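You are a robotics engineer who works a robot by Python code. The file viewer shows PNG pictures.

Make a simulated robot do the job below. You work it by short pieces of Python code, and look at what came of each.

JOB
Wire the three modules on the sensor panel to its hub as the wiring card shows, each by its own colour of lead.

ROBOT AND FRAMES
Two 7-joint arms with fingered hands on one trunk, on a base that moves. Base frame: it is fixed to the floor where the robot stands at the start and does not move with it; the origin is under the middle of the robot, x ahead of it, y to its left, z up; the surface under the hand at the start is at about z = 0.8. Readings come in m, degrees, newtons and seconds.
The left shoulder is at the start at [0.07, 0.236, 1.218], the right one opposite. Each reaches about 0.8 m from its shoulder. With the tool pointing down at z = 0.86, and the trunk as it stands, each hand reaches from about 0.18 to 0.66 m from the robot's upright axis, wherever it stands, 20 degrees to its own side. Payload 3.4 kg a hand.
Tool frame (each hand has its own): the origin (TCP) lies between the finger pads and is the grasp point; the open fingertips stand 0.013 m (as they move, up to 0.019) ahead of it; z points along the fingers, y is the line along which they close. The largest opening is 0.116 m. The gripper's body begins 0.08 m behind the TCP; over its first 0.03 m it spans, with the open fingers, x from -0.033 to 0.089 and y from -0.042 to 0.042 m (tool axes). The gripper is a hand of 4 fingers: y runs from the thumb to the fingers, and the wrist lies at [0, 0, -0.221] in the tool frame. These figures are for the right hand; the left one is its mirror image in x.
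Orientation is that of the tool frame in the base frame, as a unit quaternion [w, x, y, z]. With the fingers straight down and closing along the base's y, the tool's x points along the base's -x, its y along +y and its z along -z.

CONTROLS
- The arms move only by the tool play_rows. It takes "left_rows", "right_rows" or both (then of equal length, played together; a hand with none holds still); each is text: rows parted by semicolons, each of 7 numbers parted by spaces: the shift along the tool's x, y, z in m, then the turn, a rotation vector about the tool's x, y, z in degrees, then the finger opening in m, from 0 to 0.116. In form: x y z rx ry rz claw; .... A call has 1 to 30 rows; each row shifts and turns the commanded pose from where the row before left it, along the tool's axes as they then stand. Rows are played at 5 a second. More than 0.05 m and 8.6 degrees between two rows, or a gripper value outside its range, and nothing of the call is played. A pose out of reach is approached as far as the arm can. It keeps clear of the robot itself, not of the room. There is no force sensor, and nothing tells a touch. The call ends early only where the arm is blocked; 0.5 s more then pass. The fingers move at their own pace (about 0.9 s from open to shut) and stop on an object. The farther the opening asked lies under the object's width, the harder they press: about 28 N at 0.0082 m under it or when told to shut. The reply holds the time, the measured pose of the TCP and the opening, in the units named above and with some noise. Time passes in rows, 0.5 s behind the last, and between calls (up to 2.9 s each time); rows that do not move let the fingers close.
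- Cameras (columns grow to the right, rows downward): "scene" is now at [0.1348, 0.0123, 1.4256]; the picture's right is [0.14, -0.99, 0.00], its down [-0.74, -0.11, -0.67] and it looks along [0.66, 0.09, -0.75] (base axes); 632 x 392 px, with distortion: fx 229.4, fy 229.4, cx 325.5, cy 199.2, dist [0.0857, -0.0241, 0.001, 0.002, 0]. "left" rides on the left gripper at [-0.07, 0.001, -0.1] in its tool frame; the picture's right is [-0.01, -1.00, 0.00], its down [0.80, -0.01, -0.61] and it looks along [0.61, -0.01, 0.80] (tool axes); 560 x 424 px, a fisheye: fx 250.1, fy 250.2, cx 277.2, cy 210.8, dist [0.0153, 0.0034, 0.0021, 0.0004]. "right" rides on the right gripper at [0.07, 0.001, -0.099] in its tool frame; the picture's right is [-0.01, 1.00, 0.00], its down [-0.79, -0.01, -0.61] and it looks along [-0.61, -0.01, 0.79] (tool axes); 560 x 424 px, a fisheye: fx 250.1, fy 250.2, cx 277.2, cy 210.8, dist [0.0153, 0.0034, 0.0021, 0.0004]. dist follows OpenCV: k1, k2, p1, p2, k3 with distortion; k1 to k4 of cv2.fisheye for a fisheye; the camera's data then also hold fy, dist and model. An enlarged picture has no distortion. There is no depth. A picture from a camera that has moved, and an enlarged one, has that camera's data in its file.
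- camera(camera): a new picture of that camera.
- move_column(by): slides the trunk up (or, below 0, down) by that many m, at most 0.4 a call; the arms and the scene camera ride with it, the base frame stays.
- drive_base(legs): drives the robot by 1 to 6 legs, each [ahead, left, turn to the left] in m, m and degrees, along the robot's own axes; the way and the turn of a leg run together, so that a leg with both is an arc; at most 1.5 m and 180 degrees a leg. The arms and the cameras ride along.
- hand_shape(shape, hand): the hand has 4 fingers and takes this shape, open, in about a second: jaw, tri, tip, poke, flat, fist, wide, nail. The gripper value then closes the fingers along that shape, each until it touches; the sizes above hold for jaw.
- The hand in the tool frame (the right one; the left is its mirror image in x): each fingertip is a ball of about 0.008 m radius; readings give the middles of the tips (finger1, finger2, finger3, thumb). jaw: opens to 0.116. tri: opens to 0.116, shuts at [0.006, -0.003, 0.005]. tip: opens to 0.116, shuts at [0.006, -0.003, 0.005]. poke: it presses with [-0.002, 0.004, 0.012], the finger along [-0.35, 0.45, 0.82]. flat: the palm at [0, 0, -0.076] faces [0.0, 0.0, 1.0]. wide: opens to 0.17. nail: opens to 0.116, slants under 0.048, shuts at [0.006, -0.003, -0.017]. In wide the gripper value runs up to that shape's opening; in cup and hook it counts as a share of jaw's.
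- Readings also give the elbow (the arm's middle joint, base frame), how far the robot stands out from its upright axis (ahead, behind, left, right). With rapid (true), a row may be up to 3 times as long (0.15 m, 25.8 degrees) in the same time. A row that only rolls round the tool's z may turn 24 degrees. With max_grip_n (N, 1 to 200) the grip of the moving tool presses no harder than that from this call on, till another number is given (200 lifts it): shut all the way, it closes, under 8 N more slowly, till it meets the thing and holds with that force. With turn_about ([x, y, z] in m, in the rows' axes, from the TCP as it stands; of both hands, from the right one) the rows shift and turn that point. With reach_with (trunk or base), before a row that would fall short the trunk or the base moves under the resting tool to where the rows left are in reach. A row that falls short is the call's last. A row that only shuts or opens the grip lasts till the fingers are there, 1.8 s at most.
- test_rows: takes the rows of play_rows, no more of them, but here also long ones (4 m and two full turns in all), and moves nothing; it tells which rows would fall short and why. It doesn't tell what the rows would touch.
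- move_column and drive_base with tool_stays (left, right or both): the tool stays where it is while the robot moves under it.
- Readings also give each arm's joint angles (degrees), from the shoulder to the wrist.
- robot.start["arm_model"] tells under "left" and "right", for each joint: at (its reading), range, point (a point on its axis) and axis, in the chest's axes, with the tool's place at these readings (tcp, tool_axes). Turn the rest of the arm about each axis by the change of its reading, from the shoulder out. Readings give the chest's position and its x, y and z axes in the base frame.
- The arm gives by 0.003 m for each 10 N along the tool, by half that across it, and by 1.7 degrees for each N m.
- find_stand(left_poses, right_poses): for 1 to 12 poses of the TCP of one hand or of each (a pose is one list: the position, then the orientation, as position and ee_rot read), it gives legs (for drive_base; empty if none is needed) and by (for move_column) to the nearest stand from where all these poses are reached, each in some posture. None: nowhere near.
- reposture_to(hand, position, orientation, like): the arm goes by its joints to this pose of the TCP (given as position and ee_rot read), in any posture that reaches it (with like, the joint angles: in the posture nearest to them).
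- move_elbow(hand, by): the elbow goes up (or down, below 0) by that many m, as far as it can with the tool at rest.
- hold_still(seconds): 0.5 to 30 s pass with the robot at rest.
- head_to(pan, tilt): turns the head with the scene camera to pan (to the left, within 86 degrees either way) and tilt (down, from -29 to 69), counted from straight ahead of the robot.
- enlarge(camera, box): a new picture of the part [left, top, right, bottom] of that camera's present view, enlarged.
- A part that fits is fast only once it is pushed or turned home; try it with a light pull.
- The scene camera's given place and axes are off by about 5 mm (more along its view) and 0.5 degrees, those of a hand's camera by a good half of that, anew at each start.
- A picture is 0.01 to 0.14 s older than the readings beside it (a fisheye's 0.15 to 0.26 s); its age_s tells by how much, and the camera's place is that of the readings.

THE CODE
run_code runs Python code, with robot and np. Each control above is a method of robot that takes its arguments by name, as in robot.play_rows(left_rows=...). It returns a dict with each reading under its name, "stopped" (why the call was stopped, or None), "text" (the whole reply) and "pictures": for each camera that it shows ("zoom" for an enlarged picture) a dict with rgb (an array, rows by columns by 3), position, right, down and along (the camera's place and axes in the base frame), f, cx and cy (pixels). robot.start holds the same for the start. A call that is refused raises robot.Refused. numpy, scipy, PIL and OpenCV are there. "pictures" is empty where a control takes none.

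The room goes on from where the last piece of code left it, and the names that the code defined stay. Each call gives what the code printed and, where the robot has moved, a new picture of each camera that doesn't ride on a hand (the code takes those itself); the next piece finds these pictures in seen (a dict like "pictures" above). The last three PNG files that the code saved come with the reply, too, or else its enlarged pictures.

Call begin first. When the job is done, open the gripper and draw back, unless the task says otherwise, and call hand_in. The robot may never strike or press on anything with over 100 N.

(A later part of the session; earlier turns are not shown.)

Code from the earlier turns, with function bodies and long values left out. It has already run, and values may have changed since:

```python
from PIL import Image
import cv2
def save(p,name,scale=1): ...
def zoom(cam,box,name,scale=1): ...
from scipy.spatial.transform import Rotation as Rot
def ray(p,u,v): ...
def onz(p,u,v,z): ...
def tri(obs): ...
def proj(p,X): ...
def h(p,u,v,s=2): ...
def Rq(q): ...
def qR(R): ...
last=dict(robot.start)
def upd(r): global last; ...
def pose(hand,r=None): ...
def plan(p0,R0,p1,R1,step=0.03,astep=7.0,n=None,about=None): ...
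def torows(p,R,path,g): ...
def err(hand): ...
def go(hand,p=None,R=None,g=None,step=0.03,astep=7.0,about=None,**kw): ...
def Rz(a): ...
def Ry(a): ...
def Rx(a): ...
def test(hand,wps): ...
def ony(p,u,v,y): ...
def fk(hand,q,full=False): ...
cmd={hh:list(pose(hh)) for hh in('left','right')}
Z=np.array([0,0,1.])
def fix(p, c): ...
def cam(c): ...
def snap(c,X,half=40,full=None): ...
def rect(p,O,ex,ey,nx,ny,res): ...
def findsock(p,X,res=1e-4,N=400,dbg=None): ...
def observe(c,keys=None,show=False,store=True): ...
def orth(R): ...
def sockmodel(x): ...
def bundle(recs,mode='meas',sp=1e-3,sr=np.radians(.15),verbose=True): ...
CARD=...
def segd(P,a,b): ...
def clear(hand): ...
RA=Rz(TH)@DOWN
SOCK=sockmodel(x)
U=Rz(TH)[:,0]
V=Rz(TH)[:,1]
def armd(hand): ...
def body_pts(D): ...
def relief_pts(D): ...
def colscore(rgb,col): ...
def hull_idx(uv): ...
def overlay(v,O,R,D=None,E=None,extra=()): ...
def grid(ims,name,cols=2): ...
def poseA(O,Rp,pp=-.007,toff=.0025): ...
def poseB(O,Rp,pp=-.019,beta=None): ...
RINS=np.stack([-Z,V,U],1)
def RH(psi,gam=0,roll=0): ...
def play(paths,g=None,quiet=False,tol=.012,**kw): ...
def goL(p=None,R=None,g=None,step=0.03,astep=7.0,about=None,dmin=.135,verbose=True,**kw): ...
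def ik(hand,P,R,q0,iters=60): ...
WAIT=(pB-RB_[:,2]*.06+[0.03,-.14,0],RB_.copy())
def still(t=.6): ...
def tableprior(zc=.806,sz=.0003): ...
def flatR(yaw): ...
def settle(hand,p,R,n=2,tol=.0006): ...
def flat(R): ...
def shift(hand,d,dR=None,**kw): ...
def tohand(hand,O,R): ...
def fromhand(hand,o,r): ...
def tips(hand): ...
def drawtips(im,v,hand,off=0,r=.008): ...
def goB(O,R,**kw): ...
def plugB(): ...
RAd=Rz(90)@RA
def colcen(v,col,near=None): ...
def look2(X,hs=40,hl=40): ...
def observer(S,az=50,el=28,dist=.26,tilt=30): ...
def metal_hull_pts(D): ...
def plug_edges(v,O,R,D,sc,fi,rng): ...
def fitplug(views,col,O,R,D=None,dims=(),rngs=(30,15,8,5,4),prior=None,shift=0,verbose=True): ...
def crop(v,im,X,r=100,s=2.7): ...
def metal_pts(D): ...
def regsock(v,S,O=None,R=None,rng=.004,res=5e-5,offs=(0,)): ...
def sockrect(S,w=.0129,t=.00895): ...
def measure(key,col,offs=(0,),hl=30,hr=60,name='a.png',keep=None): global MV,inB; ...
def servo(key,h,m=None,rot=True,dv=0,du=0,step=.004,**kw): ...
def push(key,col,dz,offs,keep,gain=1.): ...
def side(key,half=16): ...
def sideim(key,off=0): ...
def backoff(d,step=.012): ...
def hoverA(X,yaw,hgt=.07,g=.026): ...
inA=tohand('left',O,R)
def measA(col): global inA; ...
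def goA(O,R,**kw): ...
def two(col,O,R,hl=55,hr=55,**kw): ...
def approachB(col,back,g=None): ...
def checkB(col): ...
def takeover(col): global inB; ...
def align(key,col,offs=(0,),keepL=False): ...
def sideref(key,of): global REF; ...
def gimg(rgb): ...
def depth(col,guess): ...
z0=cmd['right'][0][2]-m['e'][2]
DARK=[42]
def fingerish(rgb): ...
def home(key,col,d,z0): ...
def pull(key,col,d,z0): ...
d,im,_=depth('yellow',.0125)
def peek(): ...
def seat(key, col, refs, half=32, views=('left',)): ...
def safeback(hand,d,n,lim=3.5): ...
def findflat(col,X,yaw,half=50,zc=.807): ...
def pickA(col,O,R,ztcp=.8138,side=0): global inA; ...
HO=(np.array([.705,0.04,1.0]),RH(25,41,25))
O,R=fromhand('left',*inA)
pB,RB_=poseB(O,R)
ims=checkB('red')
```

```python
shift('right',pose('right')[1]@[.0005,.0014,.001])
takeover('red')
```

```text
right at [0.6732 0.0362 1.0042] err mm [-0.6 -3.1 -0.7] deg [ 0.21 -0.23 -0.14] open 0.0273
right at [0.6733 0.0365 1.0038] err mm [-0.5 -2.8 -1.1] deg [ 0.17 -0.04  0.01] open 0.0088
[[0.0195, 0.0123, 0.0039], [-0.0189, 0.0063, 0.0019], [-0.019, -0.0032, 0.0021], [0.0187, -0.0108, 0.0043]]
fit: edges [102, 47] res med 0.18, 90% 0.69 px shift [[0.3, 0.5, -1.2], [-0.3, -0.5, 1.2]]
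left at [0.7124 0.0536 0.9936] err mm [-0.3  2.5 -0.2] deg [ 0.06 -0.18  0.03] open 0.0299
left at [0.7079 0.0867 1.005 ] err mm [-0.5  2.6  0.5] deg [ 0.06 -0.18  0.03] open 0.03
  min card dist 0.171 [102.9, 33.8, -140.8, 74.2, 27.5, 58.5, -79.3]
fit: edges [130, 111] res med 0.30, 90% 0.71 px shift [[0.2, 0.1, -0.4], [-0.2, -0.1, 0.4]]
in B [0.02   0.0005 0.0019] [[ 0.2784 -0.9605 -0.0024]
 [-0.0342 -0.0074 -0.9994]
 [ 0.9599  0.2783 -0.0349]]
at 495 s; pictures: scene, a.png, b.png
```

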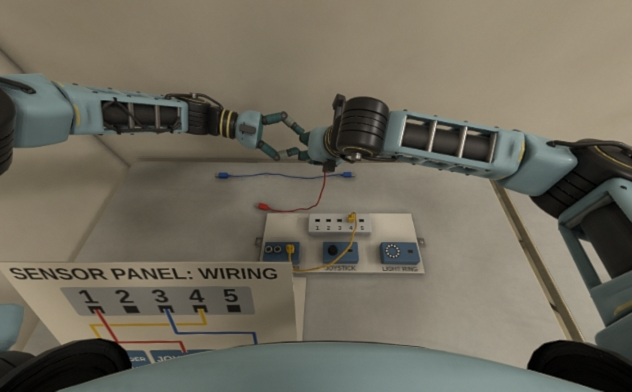

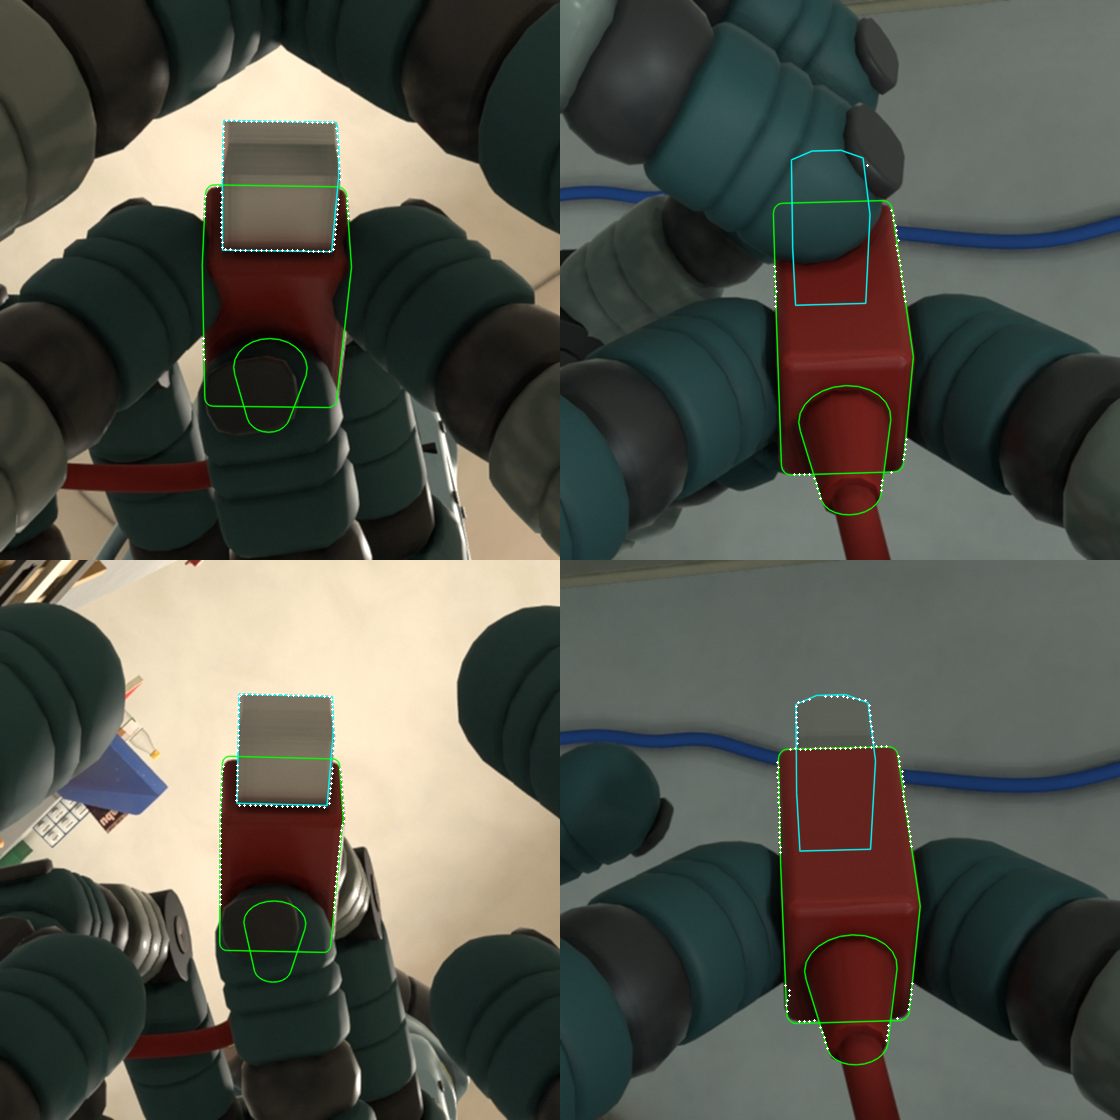

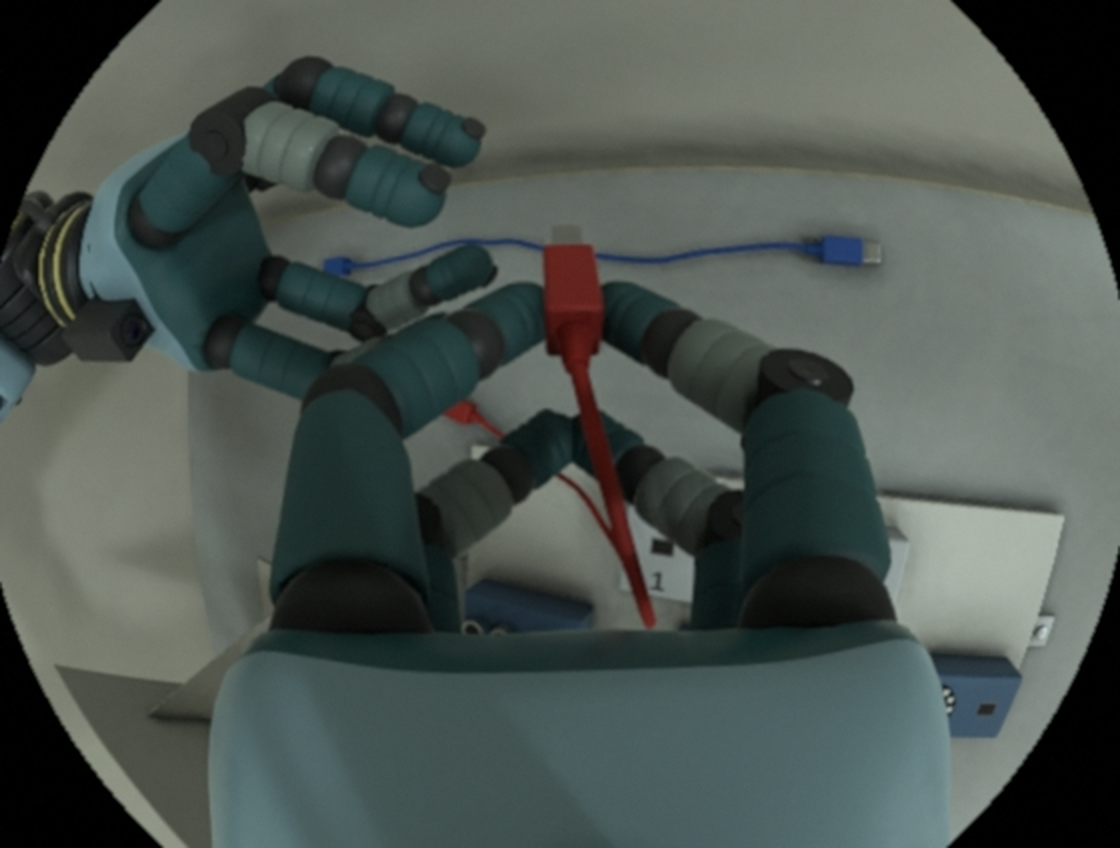

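```python
goL(cmd['left'][0]-cmd['left'][1][:,2]*.09+[0,0,.02],step=.03,dmin=.15)
po,Ro=observer(SOCK['1'],az=42)
goL(po+[0.02,.12,.09],Ro,g=.116,dmin=.15)
goB(np.array([.68,.03,.97]),RINS,step=.015,astep=5);still();ims=[cam('left')['rgb']]
goB(SOCK['1']+U*.04+Z*.05,RINS,step=.012);still();ims+=[cam('left')['rgb']]
goB(SOCK['1']+Z*.025,RINS,step=.008);clear('right')
goL(po,Ro,dmin=.15);still(1);ims+=[cam('left')['rgb'],cam('right')['rgb']]
grid(ims,'b.png');m=measure('1','red',offs=(0,-1),name='a.png')
```

```text
left at [0.6976 0.1697 1.0529] err mm [0.1 0.6 0.8] deg [ 0.01 -0.1  -0.03] open 0.03
  min card dist 0.172 [103.7, 47.8, -131.0, 72.6, 9.9, 67.4, -67.4]
left at [0.6756 0.2286 1.0012] err mm [-3. -1. -2.] deg [-0.07  0.21  0.12] open 0.1157
  min card dist 0.177 [103.9, 28.9, -127.1, 52.2, -36.0, 92.0, -35.5]
right at [0.6773 0.0465 0.9992] err mm [-0.9 -2.1  2.8] deg [ 0.12 -0.27  0.04] open 0.0082
right at [0.6187 0.0391 0.9185] err mm [-0.3 -4.  -0.6] deg [ 0.2  -0.35  0.1 ] open 0.0082
right at [0.5796 0.0341 0.8942] err mm [ 0.3 -3.9  0.1] deg [ 0.04 -0.36  0.1 ] open 0.0082
right card dist: upper 0.333 fore 0.204 hand 0.150 elbow [ 0.499 -0.314  1.061] q [51.6, 18.0, -67.5, 98.8, -118.2, 87.5, 70.0]
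left at [0.6559 0.1103 0.9126] err mm [-2.7  0.7 -0.6] deg [-0.08  0.17 -0.03] open 0.1157
  min card dist 0.159 [96.0, 21.4, -125.1, 62.8, -37.9, 73.9, -24.6]
fit: edges [99, 97] res med 0.32, 90% 0.80 px shift [[0.0, 0.0, -0.1], [-0.0, -0.0, 0.1]]
cam offs [[-0.65, 1.6], [0.1, 0.2]] TIP uvz mm [-1.35 -3.39 13.23] ang uvz [-0.2   3.66  1.56]
at 516 s; pictures: scene, b.png, a.png
```

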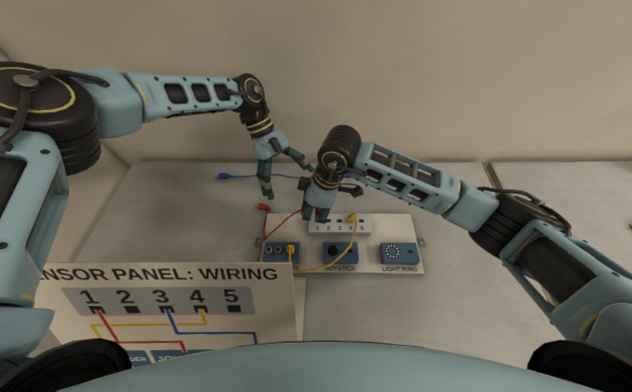

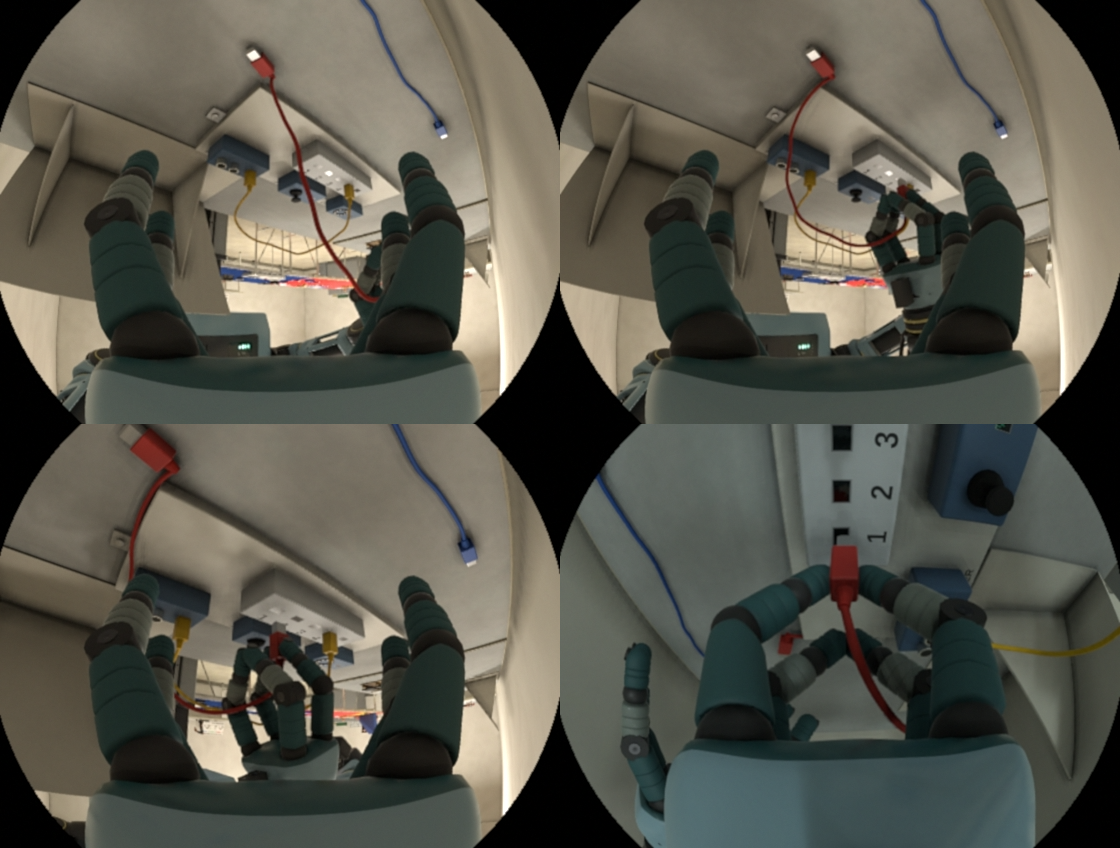

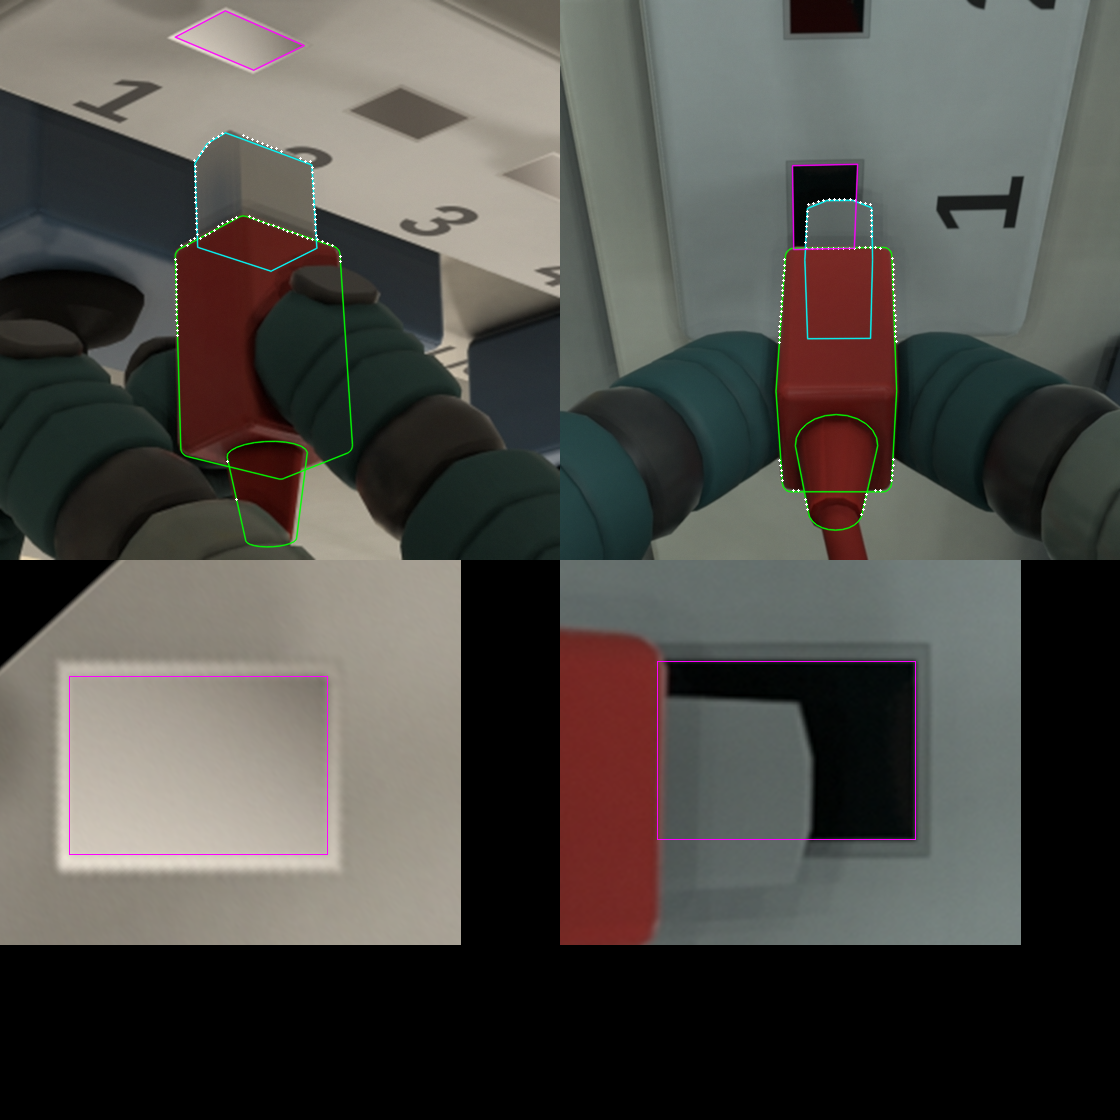

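```python
m=align('1','red',offs=(0,-1))
```

```text
right at [0.577  0.0371 0.8871] err mm [-1.2 -4.   1.1] deg [ 0.12  0.01 -0.12] open 0.0082
fit: edges [98, 99] res med 0.31, 90% 0.80 px shift [[-0.0, -0.0, 0.0], [0.0, 0.0, -0.0]]
cam offs [[-0.55, 1.7], [0.9, -1.4]] TIP uvz mm [-0.06  0.73  5.02] ang uvz [-0.63  0.1  -0.4 ]
right at [0.5784 0.0365 0.8846] err mm [ 0.  -3.9  1.1] deg [ 0.11  0.02 -0.2 ] open 0.0082
fit: edges [95, 102] res med 0.31, 90% 0.84 px shift [[0.0, -0.0, -0.0], [-0.0, 0.0, 0.0]]
cam offs [[-0.6, 1.7], [0.9, 0.35]] TIP uvz mm [0.2  0.16 2.31] ang uvz [-0.46 -1.25 -0.88]
at 519 s; pictures: scene, a.png
```

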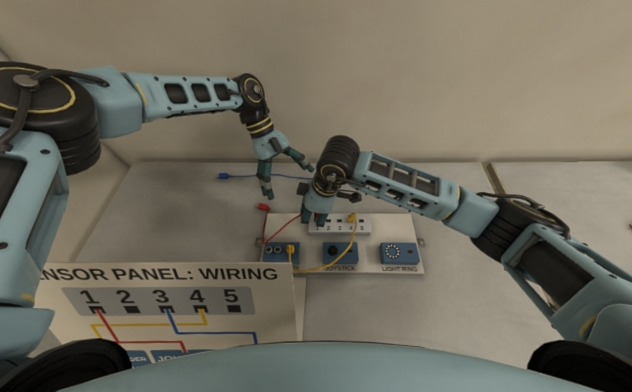

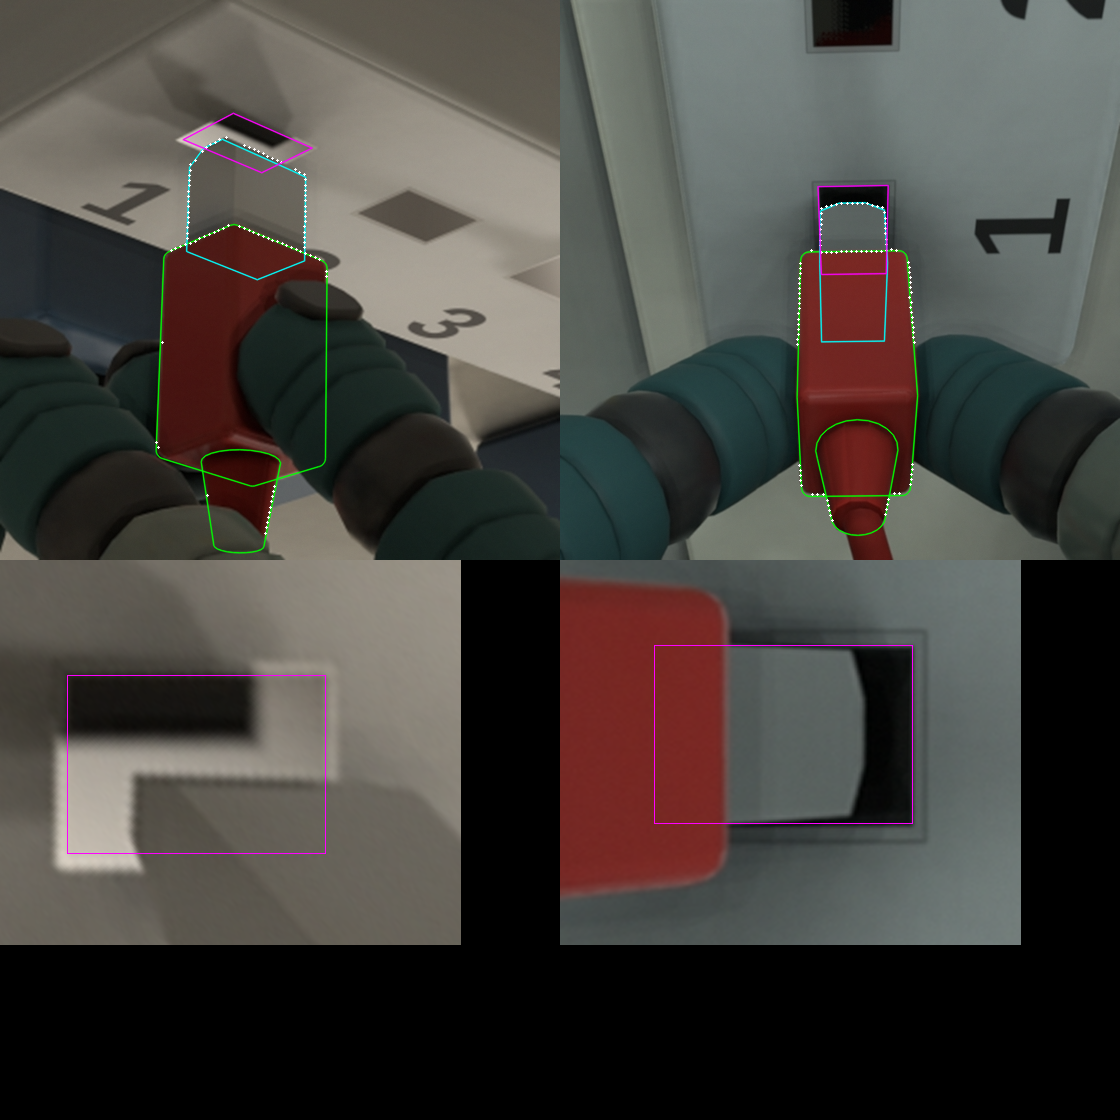

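```python
def insert(key,col,m):
    global z0,d
    sideref(key,m['of'][0]);z0=cmd['right'][0][2]-m['e'][2];DARK[0]=0
    shift('right',-Z*(m['e'][2]+.0035)-V*m['e'][1]*.5,step=.001);still(.6);d,im,_=depth(col,.003);ims=[im,snap('right',SOCK[key]+Z*.01,50)['rgb']]
    if d>.002:
        shift('right',-Z*.0045,step=.001);still(.6);d,im,_=depth(col,d+.003)
        if d>.005:
            d,i2=home(key,col,d,z0);ims+=i2
            if d>.012:
                d,i2=pull(key,col,d,z0);ims+=i2
        else: ims+=[im]
    DARK[0]=42;grid(ims,'a.png')
insert('1','red',m)
```

```text
right at [0.578  0.0369 0.8788] err mm [-0.4 -3.4  1.1] deg [ 0.11  0.02 -0.2 ] open 0.0083
depth 2.57 uv [-0.18  0.16] ang [-0.7 -0.9 -0.3] n 69 imshift 0 -1 cmdz 0.8777
right at [0.5791 0.0363 0.8759] err mm [ 0.7 -4.   2.7] deg [-0.04 -0.   -0.12] open 0.0083
depth 6.15 uv [ 0.04 -0.16] ang [ 0.1 -0.4  0.1] n 69 imshift 2 -2 cmdz 0.8732
depth 7.41 uv [-0.03 -0.08] ang [-0.1 -0.1 -0.2] n 65 imshift 3 -3 cmdz 0.8702
   tips [0.0186, 0.0113, 0.0046] [0.0186, -0.0101, 0.0041]
depth 8.39 uv [-0.17  0.18] ang [-1.1 -0.7 -0.3] n 57 imshift 3 -4 cmdz 0.8672
   tips [0.0186, 0.0113, 0.0046] [0.0186, -0.0101, 0.0041]
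depth 11.78 uv [ 0.05 -0.11] ang [-0.5 -0.3 -0.4] n 61 imshift 2 -4 cmdz 0.8642
   tips [0.0186, 0.0113, 0.0046] [0.0186, -0.0101, 0.0041]
depth 12.76 uv [ 0.05 -0.05] ang [-0.4 -0.1 -0.2] n 61 imshift 3 -5 cmdz 0.8617
   tips [0.0186, 0.0113, 0.0046] [0.0186, -0.0101, 0.0041]
right at [0.5791 0.036  0.8699] err mm [ 0.7 -4.3 -1.3] deg [ 0.19  0.11 -0.19] open 0.0085
depth 12.54 uv [-0.04 -0.02] ang [-0.8 -0.5 -0.4] n 71 imshift -4 0 cmdz 0.8712
at 532 s; pictures: scene, a.png
```

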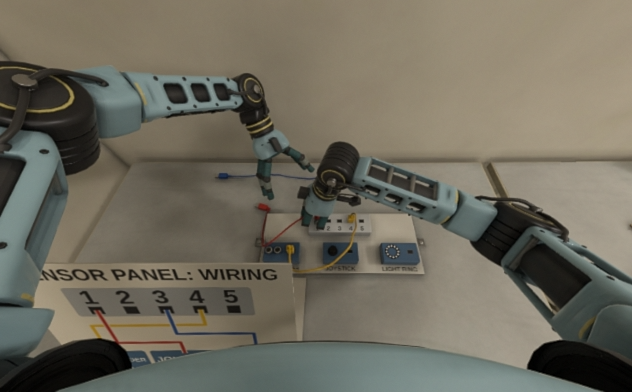

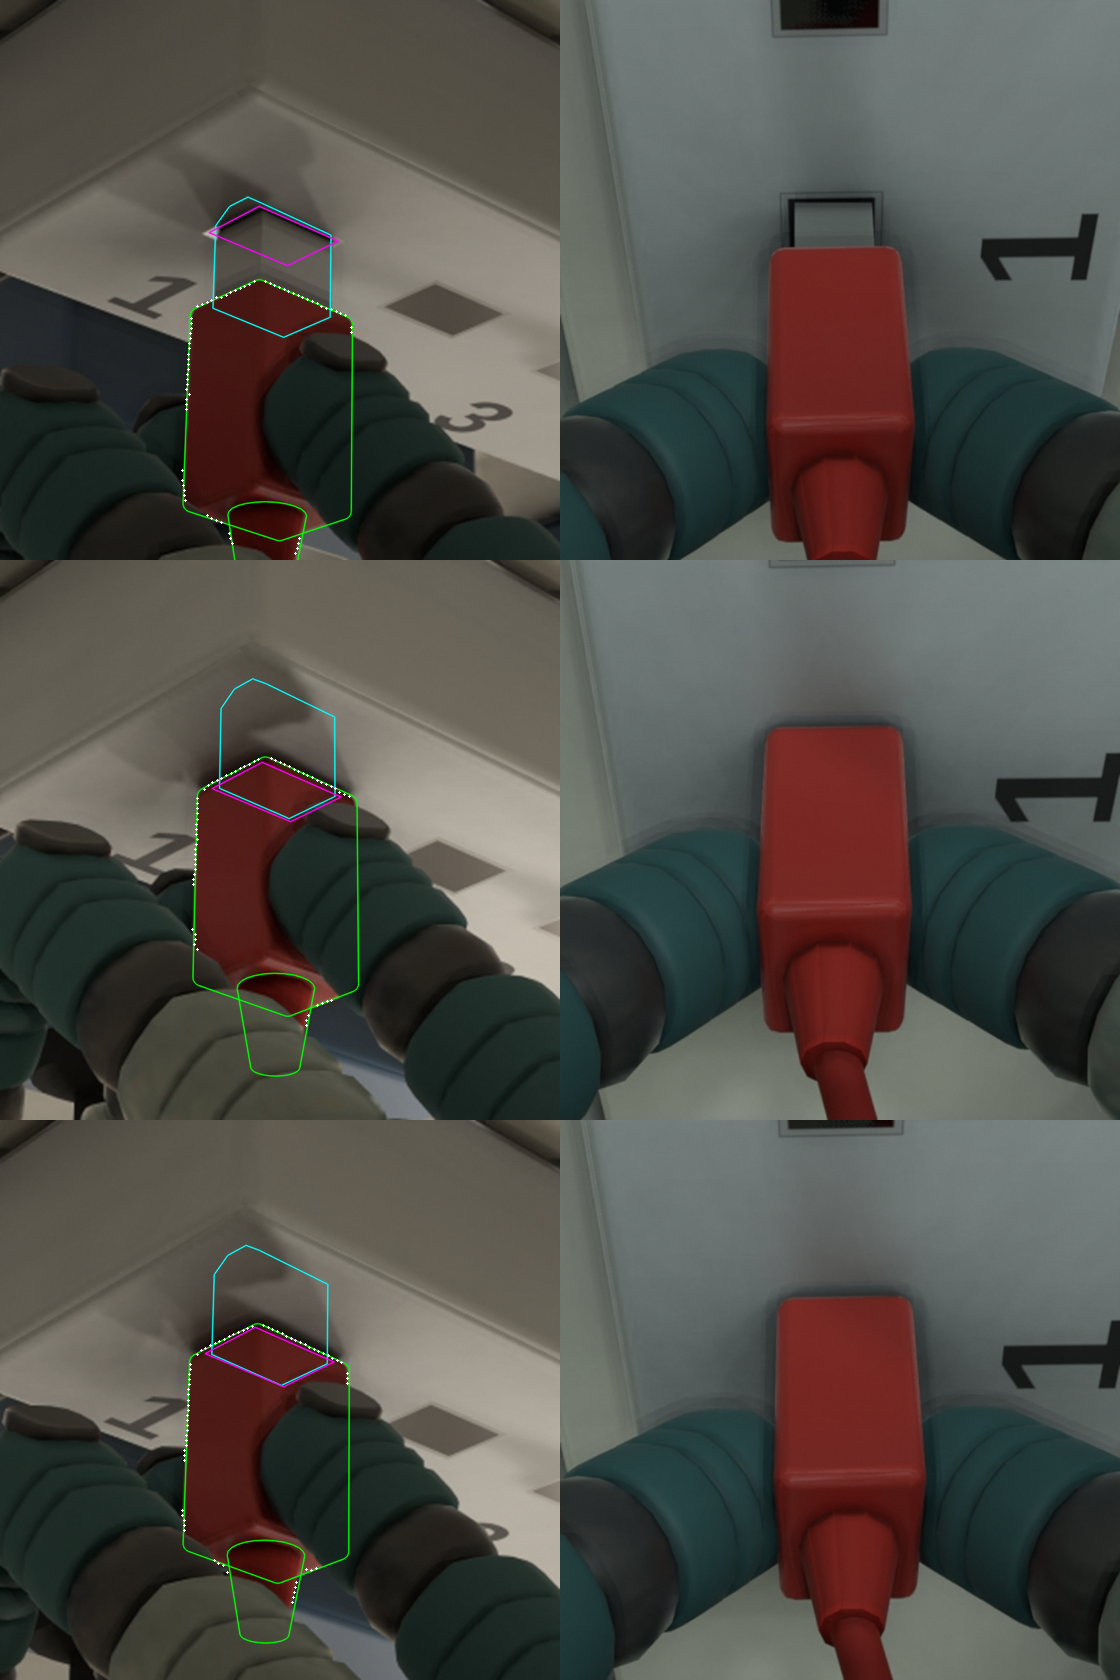

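```python
shift('right',-Z*.0022,step=.0015,quiet=True);go('right',g=.04)
safeback('right',-cmd['right'][1][:,2]*.04,5);still()
def peek(X=(.56,0,.92),hh=60): return snap('scene',np.array(X),hh)['rgb']
grid([cam('left')['rgb'],cam('right')['rgb'],peek()],'a.png')
```

```text
right at [0.579  0.0353 0.871 ] err mm [ 0.6 -5.   2. ] deg [ 0.11 -0.   -0.04] open 0.0408
LAG [ 0.   1.5 -3.4] at step 3
right at [0.5806 0.0298 0.8918] err mm [ 2.2 -3.7 -0.2] deg [ 0.04  0.11 -0.27] open 0.0408
Traceback (most recent call last):
  File "code81", line 2, in <module>
    safeback('right',-cmd['right'][1][:,2]*.04,5);still()
    ~~~~~~~~^^^^^^^^^^^^^^^^^^^^^^^^^^^^^^^^^^^^^
  File "code71", line 10, in safeback
    print('LAG',e.round(1),'at step',i);shift(hand,-np.array(d)/n,step=.008);raise RuntimeError('hand lags: snagged?')
                                                                             ^^^^^^^^^^^^^^^^^^^^^^^^^^^^^^^^^^^^^^^^^
RuntimeError: hand lags: snagged?
at 538 s; pictures: scene
```

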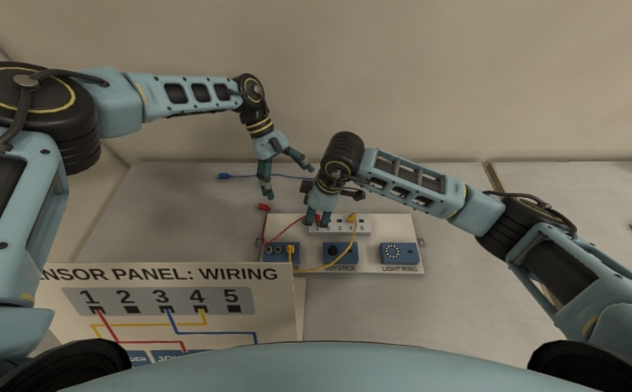

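```python
def peek(X=(.56,0,.92),hh=60): return snap('scene',np.array(X),hh)['rgb']
still();grid([cam('left')['rgb'],cam('right')['rgb'],peek(hh=45),snap('left',pose('right')[0]+Z*.02,70)['rgb']],'a.png')
```

```text
at 539 s; pictures: scene, a.png
```

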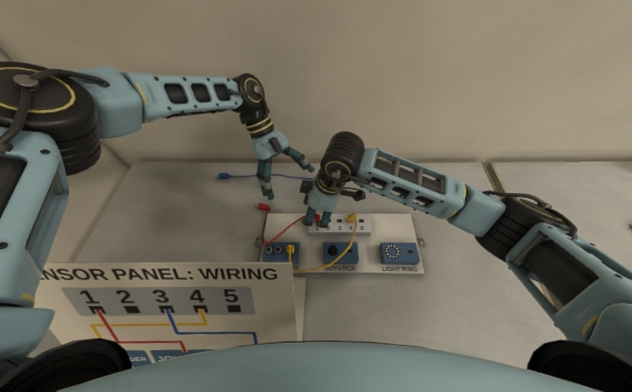

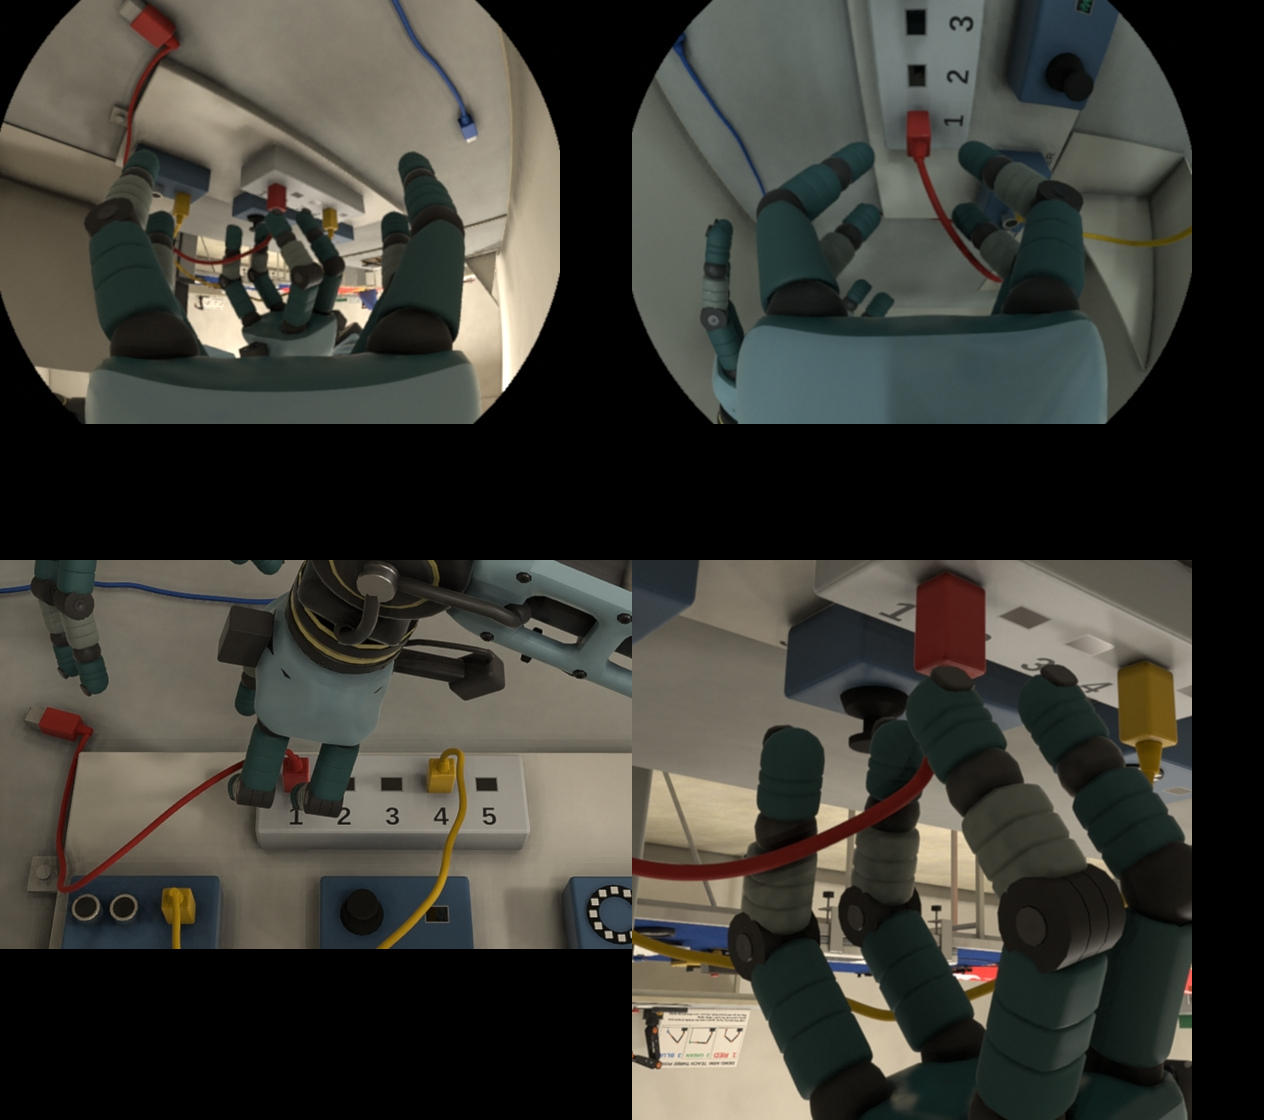

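```python
safeback('right',-cmd['right'][1][:,2]*.04,4,lim=4);still();ims=[cam('left')['rgb'],cam('right')['rgb']]
safeback('right',Z*.04+U*.03,3,lim=4);still();ims+=[cam('left')['rgb'],peek()]
DARK[0]=0;d,im,_=depth('red',.0125);DARK[0]=42
grid(ims,'a.png')
```

```text
moved, lag [-1.9  1.9  0.5]
moved, lag [ 0.  -1.3  0.5]
depth 12.60 uv [-0.16 -0.07] ang [-0.3 -0.7 -0.7] n 133 imshift 0 0 cmdz 0.9704
at 546 s; pictures: scene, a.png
```

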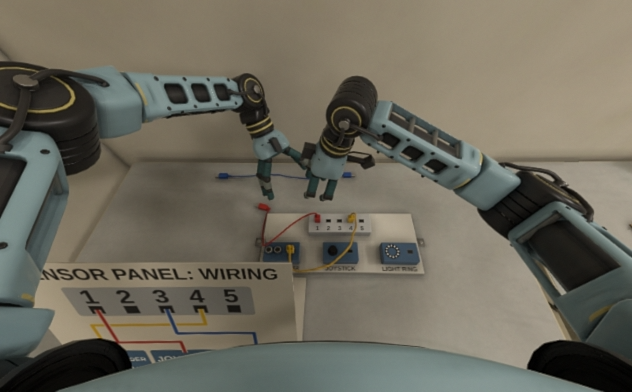

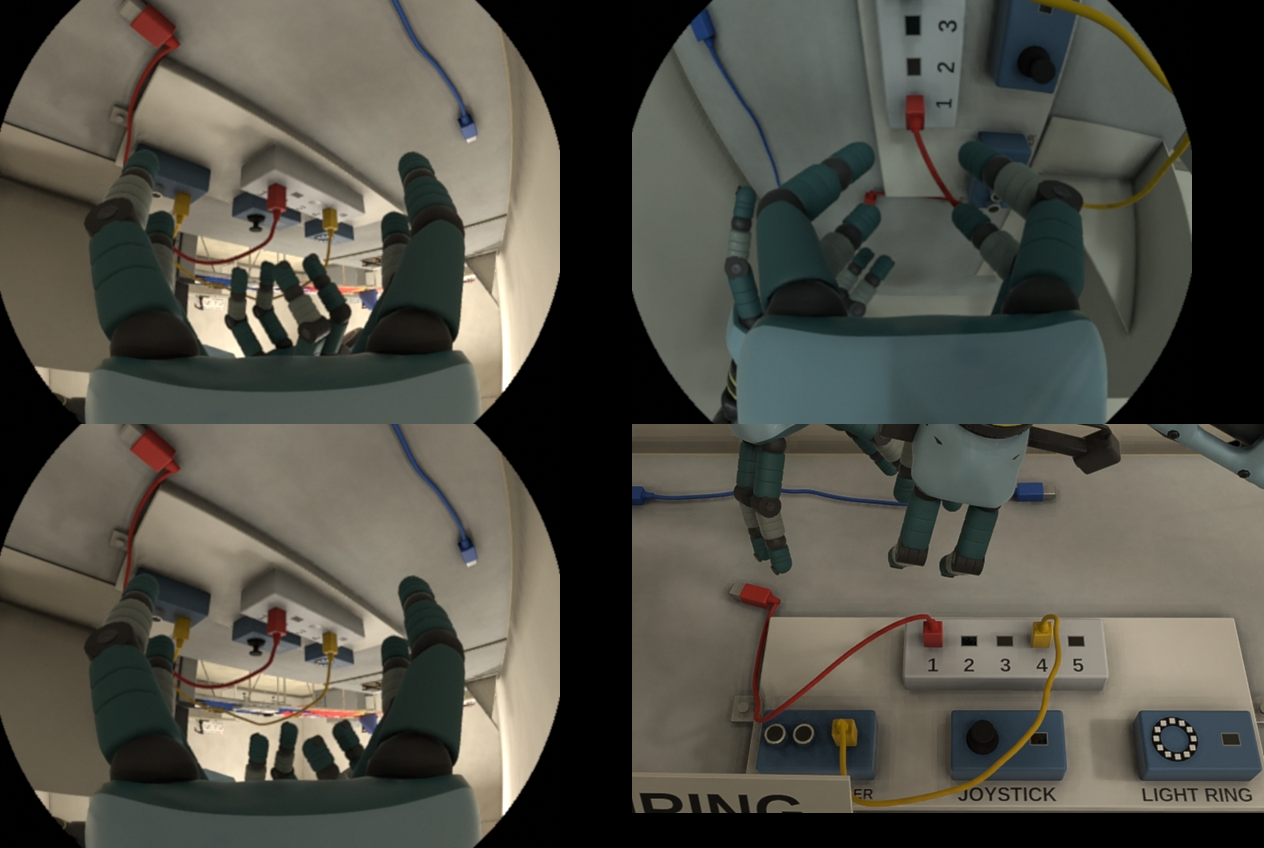

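```python
go('right',[.66,-.08,1.05]);go('right',*WAIT,g=.036)
goL([.68,.22,1.0],Rz(60)@RA,dmin=.15,g=.026)
goL([.69,.33,.93],RAd,dmin=.15);still();clear('left')
O,R,im=findflat('blue',[.7175,.3475,.806],97,half=40);Image.fromarray(im).save('a.png')
p_,R_=poseA(O,flat(R));p_[2]=.8138
for tilt in(0,8,15):
    Rt=Rot.from_rotvec(-V*np.radians(tilt)).as_matrix()@R_
    for q0 in([100,40,-130,60,-60,60,40],[100,20,-145,60,-40,60,20]):
        q,e,mm,pp=ik('left',p_,Rt,q0,iters=9);print(tilt,q.round(0),'e %.4f'%e,'card %.3f'%min(segd(CARD,pp[1],pp[3]),segd(CARD,pp[3],pp[5])))
```

```text
right at [ 0.6611 -0.0824  1.0484] err mm [ 1.1 -2.4 -1.6] deg [ 0.2  -0.06 -0.21] open 0.0408
right at [ 0.6815 -0.1791  1.0902] err mm [ 1.  -2.8 -0.4] deg [ 0.27 -0.23 -0.18] open 0.0349
left at [0.6785 0.2197 1.002 ] err mm [-1.5 -0.3  2. ] deg [ 0.06 -0.1   0.41] open 0.0246
  min card dist 0.183 [115.2, 36.6, -125.5, 86.6, -68.0, 72.4, 10.5]
left at [0.6864 0.3305 0.9287] err mm [-3.6  0.5 -1.3] deg [0.16 0.01 0.28] open 0.0246
  min card dist 0.177 [103.8, 44.8, -124.5, 75.2, -73.6, 69.1, 24.5]
left card dist: upper 0.177 fore 0.190 hand 0.290 elbow [0.4   0.386 1.253] q [103.8, 44.8, -124.6, 75.3, -73.7, 69.1, 24.6]
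fit: edges [79] res med 0.17, 90% 0.65 px 
plug [0.7187 0.3633 0.807 ] yaw 97.9 tilt [ 0.0003 -0.0005]
0 [  82.   28. -125.   36.  -60.   62.    3.] e 0.0000 card 0.115
0 [  86.   25. -141.   36.  -45.   58.   -0.] e 0.0000 card 0.124
8 [  87.   37. -129.   55.  -68.   49.   13.] e 0.0000 card 0.131
8 [  93.   32. -145.   55.  -51.   43.    8.] e 0.0000 card 0.145
15 [  91.   42. -132.   65.  -75.   39.   21.] e 0.0000 card 0.139
15 [  97.   36. -147.   65.  -60.   32.   17.] e 0.0035 card 0.155
at 557 s; pictures: scene, a.png
```

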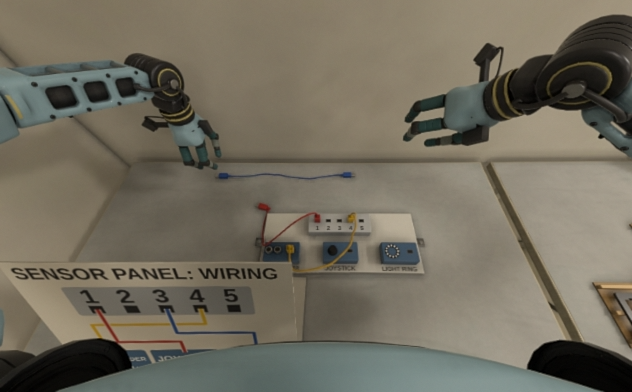

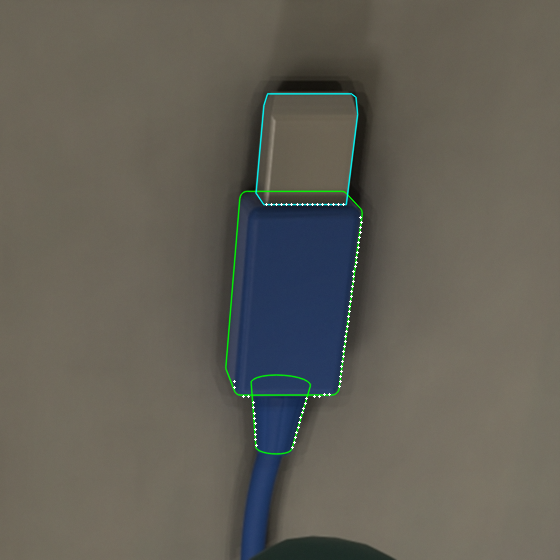

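```python
_cs=colscore;BL=[-.1,.45]
def colscore(rgb,col):
    if col!='blue': return _cs(rgb,col)
    f=cv2.GaussianBlur(rgb.astype(np.float32),(0,0),.8);g,b=f[...,1],f[...,2]
    return ((b-g)/(b+10)-BL[0])/BL[1]
def pickA(col,O,R,ztcp=.8138,side=0,dmin=.14):
    global inA
    p_,R_=poseA(O,flat(R));p_[2]=ztcp;p_=p_+R[:,1]*side
    goL(p_+Z*.06,R_,step=.02,dmin=dmin,verbose=False)
    goL(p_+Z*.018,R_,step=.012,dmin=dmin);settle('left',p_+Z*.018,R_);still();clear('left');assert armd('left')>.1
    yaw=np.degrees(np.arctan2(R[1,0],R[0,0]));O,R,im=findflat(col,O-R[:,0]*.012,yaw,half=60)
    p_,R_=poseA(O,flat(R));p_[2]=ztcp;p_=p_+R[:,1]*side
    shift('left',p_-pose('left')[0]+Z*.008,R_@pose('left')[1].T,step=.004,quiet=True);shift('left',-Z*.008,step=.004);still();print('off',(pose('left')[0]-p_)*1000);clear('left')
    v0=snap('left',O-R[:,0]*.01,60)
    go('left',g=.002,max_grip_n=15);print(last['left_fingertips'])
    still();inA=tohand('left',O,R)
    shift('left',[0,0,.025],step=.008);still()
    grid([im,v0['rgb'],measA(col),cam('left')['rgb']],'a.png')
pickA('blue',O,R)
```

```text
left at [0.7155 0.3755 0.832 ] err mm [-1.5  0.4  0.2] deg [0.24 0.1  0.08] open 0.0246
  min card dist 0.126 [84.7, 34.1, -120.6, 45.5, -68.5, 63.3, 8.1]
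left settled [ 1.6 -0.8  0.9] [-0.25  0.06  0.  ]
left card dist: upper 0.124 fore 0.135 hand 0.312 elbow [0.437 0.341 1.179] q [83.8, 32.7, -119.8, 42.6, -67.6, 64.0, 6.5]
fit: edges [107] res med 0.17, 90% 0.66 px 
plug [0.7187 0.3628 0.807 ] yaw 97.9 tilt [-0.0022 -0.0006]
left at [0.717  0.375  0.8137] err mm [-1.9  1.7  1. ] deg [0.15 0.17 0.16] open 0.0245
off [-0.5312  0.2566 -0.5   ]
left card dist: upper 0.114 fore 0.125 hand 0.309 elbow [0.44  0.333 1.166] q [80.8, 30.8, -119.4, 38.6, -67.2, 63.0, 5.1]
left at [0.7173 0.3747 0.8139] err mm [-1.6  1.4  1.2] deg [-0.08 -0.09  0.32] open 0.004
[[-0.0191, 0.0092, 0.0058], [0.0194, 0.0142, 0.0041], [0.019, -0.0166, 0.0048], [-0.0195, -0.0086, 0.0048]]
left at [0.716  0.3747 0.8377] err mm [-2.9  1.4  0. ] deg [ 0.09 -0.08  0.24] open 0.0047
fit: edges [138] res med 0.17, 90% 0.53 px 
inA [ 0.0107 -0.0006  0.0071] [[-0.9999  0.0017  0.0119]
 [ 0.0016  1.     -0.0091]
 [-0.0119 -0.0091 -0.9999]]
at 568 s; pictures: scene, a.png
```

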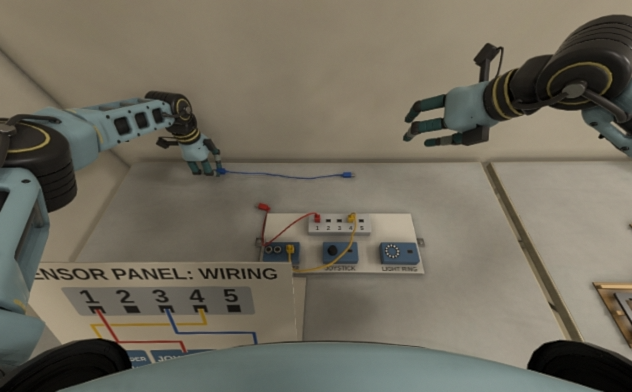

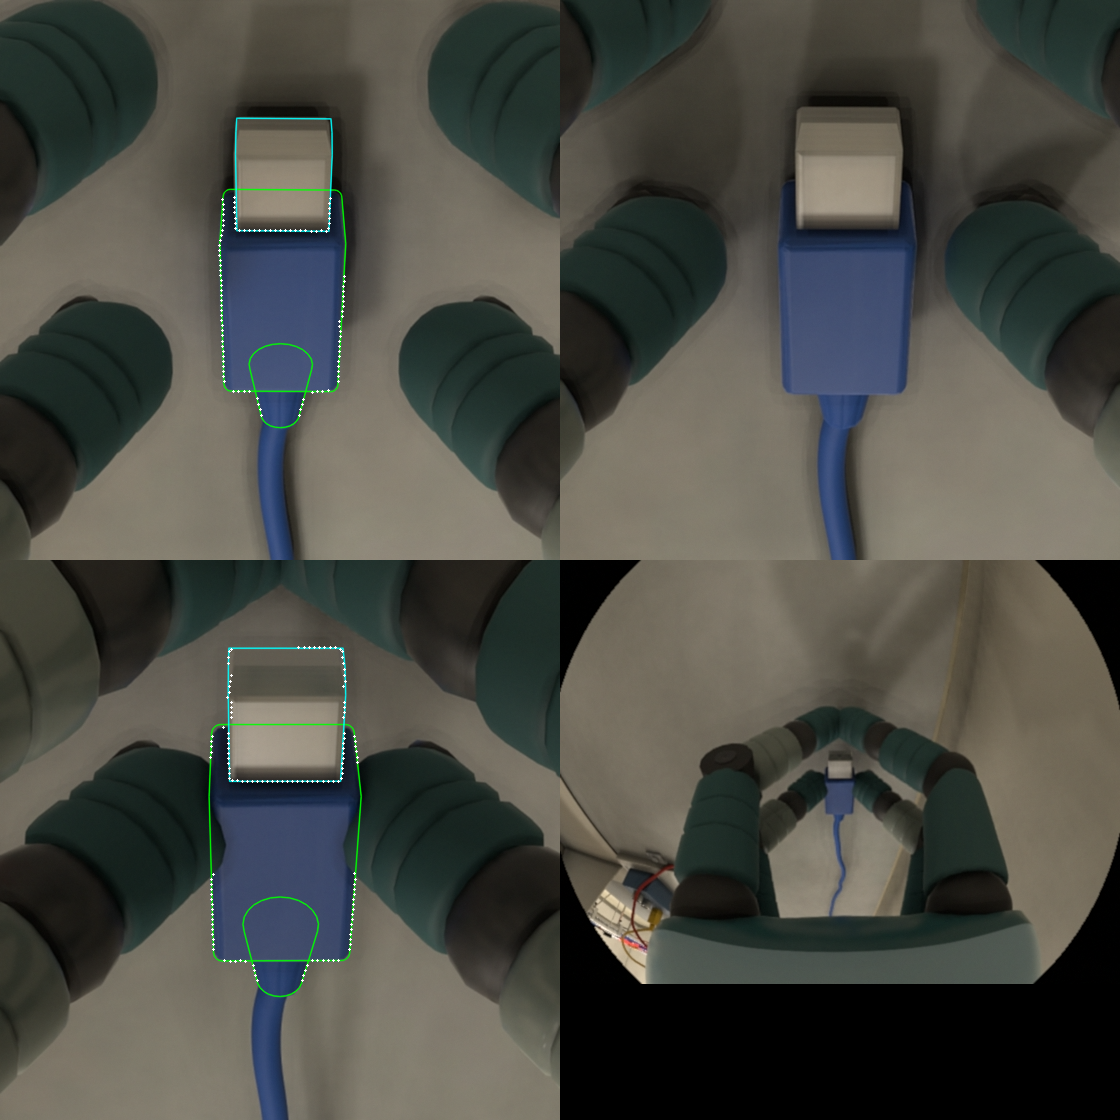

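```python
goA(np.array([.68,.35,.95]),Rz(100),step=.015);still()
goA(np.array([.59,.33,1.05]),Rz(115),step=.012);still();ims=[peek((.68,.1,.85),70)]
goA(np.array([.58,.30,1.085]),Rz(115),step=.008);still();ims+=[peek((.68,.1,.85),70)]
grid(ims,'a.png');S=cam('scene');save(cam('right'),'b.png',2)
```

```text
left at [0.6753 0.3592 0.9576] err mm [-2.2 -1.3  0.6] deg [0.3  0.12 0.23] open 0.0047
  min card dist 0.163 [107.4, 50.2, -123.9, 76.9, -73.9, 72.3, 23.8]
left at [0.5824 0.3396 1.0561] err mm [-2.5  0.1 -0.9] deg [ 0.04 -0.23  0.16] open 0.0047
  min card dist 0.208 [126.1, 69.2, -121.9, 105.2, -77.9, 87.9, 50.1]
left at [0.572  0.3104 1.0917] err mm [-2.9  0.9 -0.3] deg [0.06 0.02 0.26] open 0.0047
  min card dist 0.219 [129.0, 67.6, -118.5, 108.6, -74.4, 92.2, 55.5]
at 579 s; pictures: scene, a.png, b.png
```

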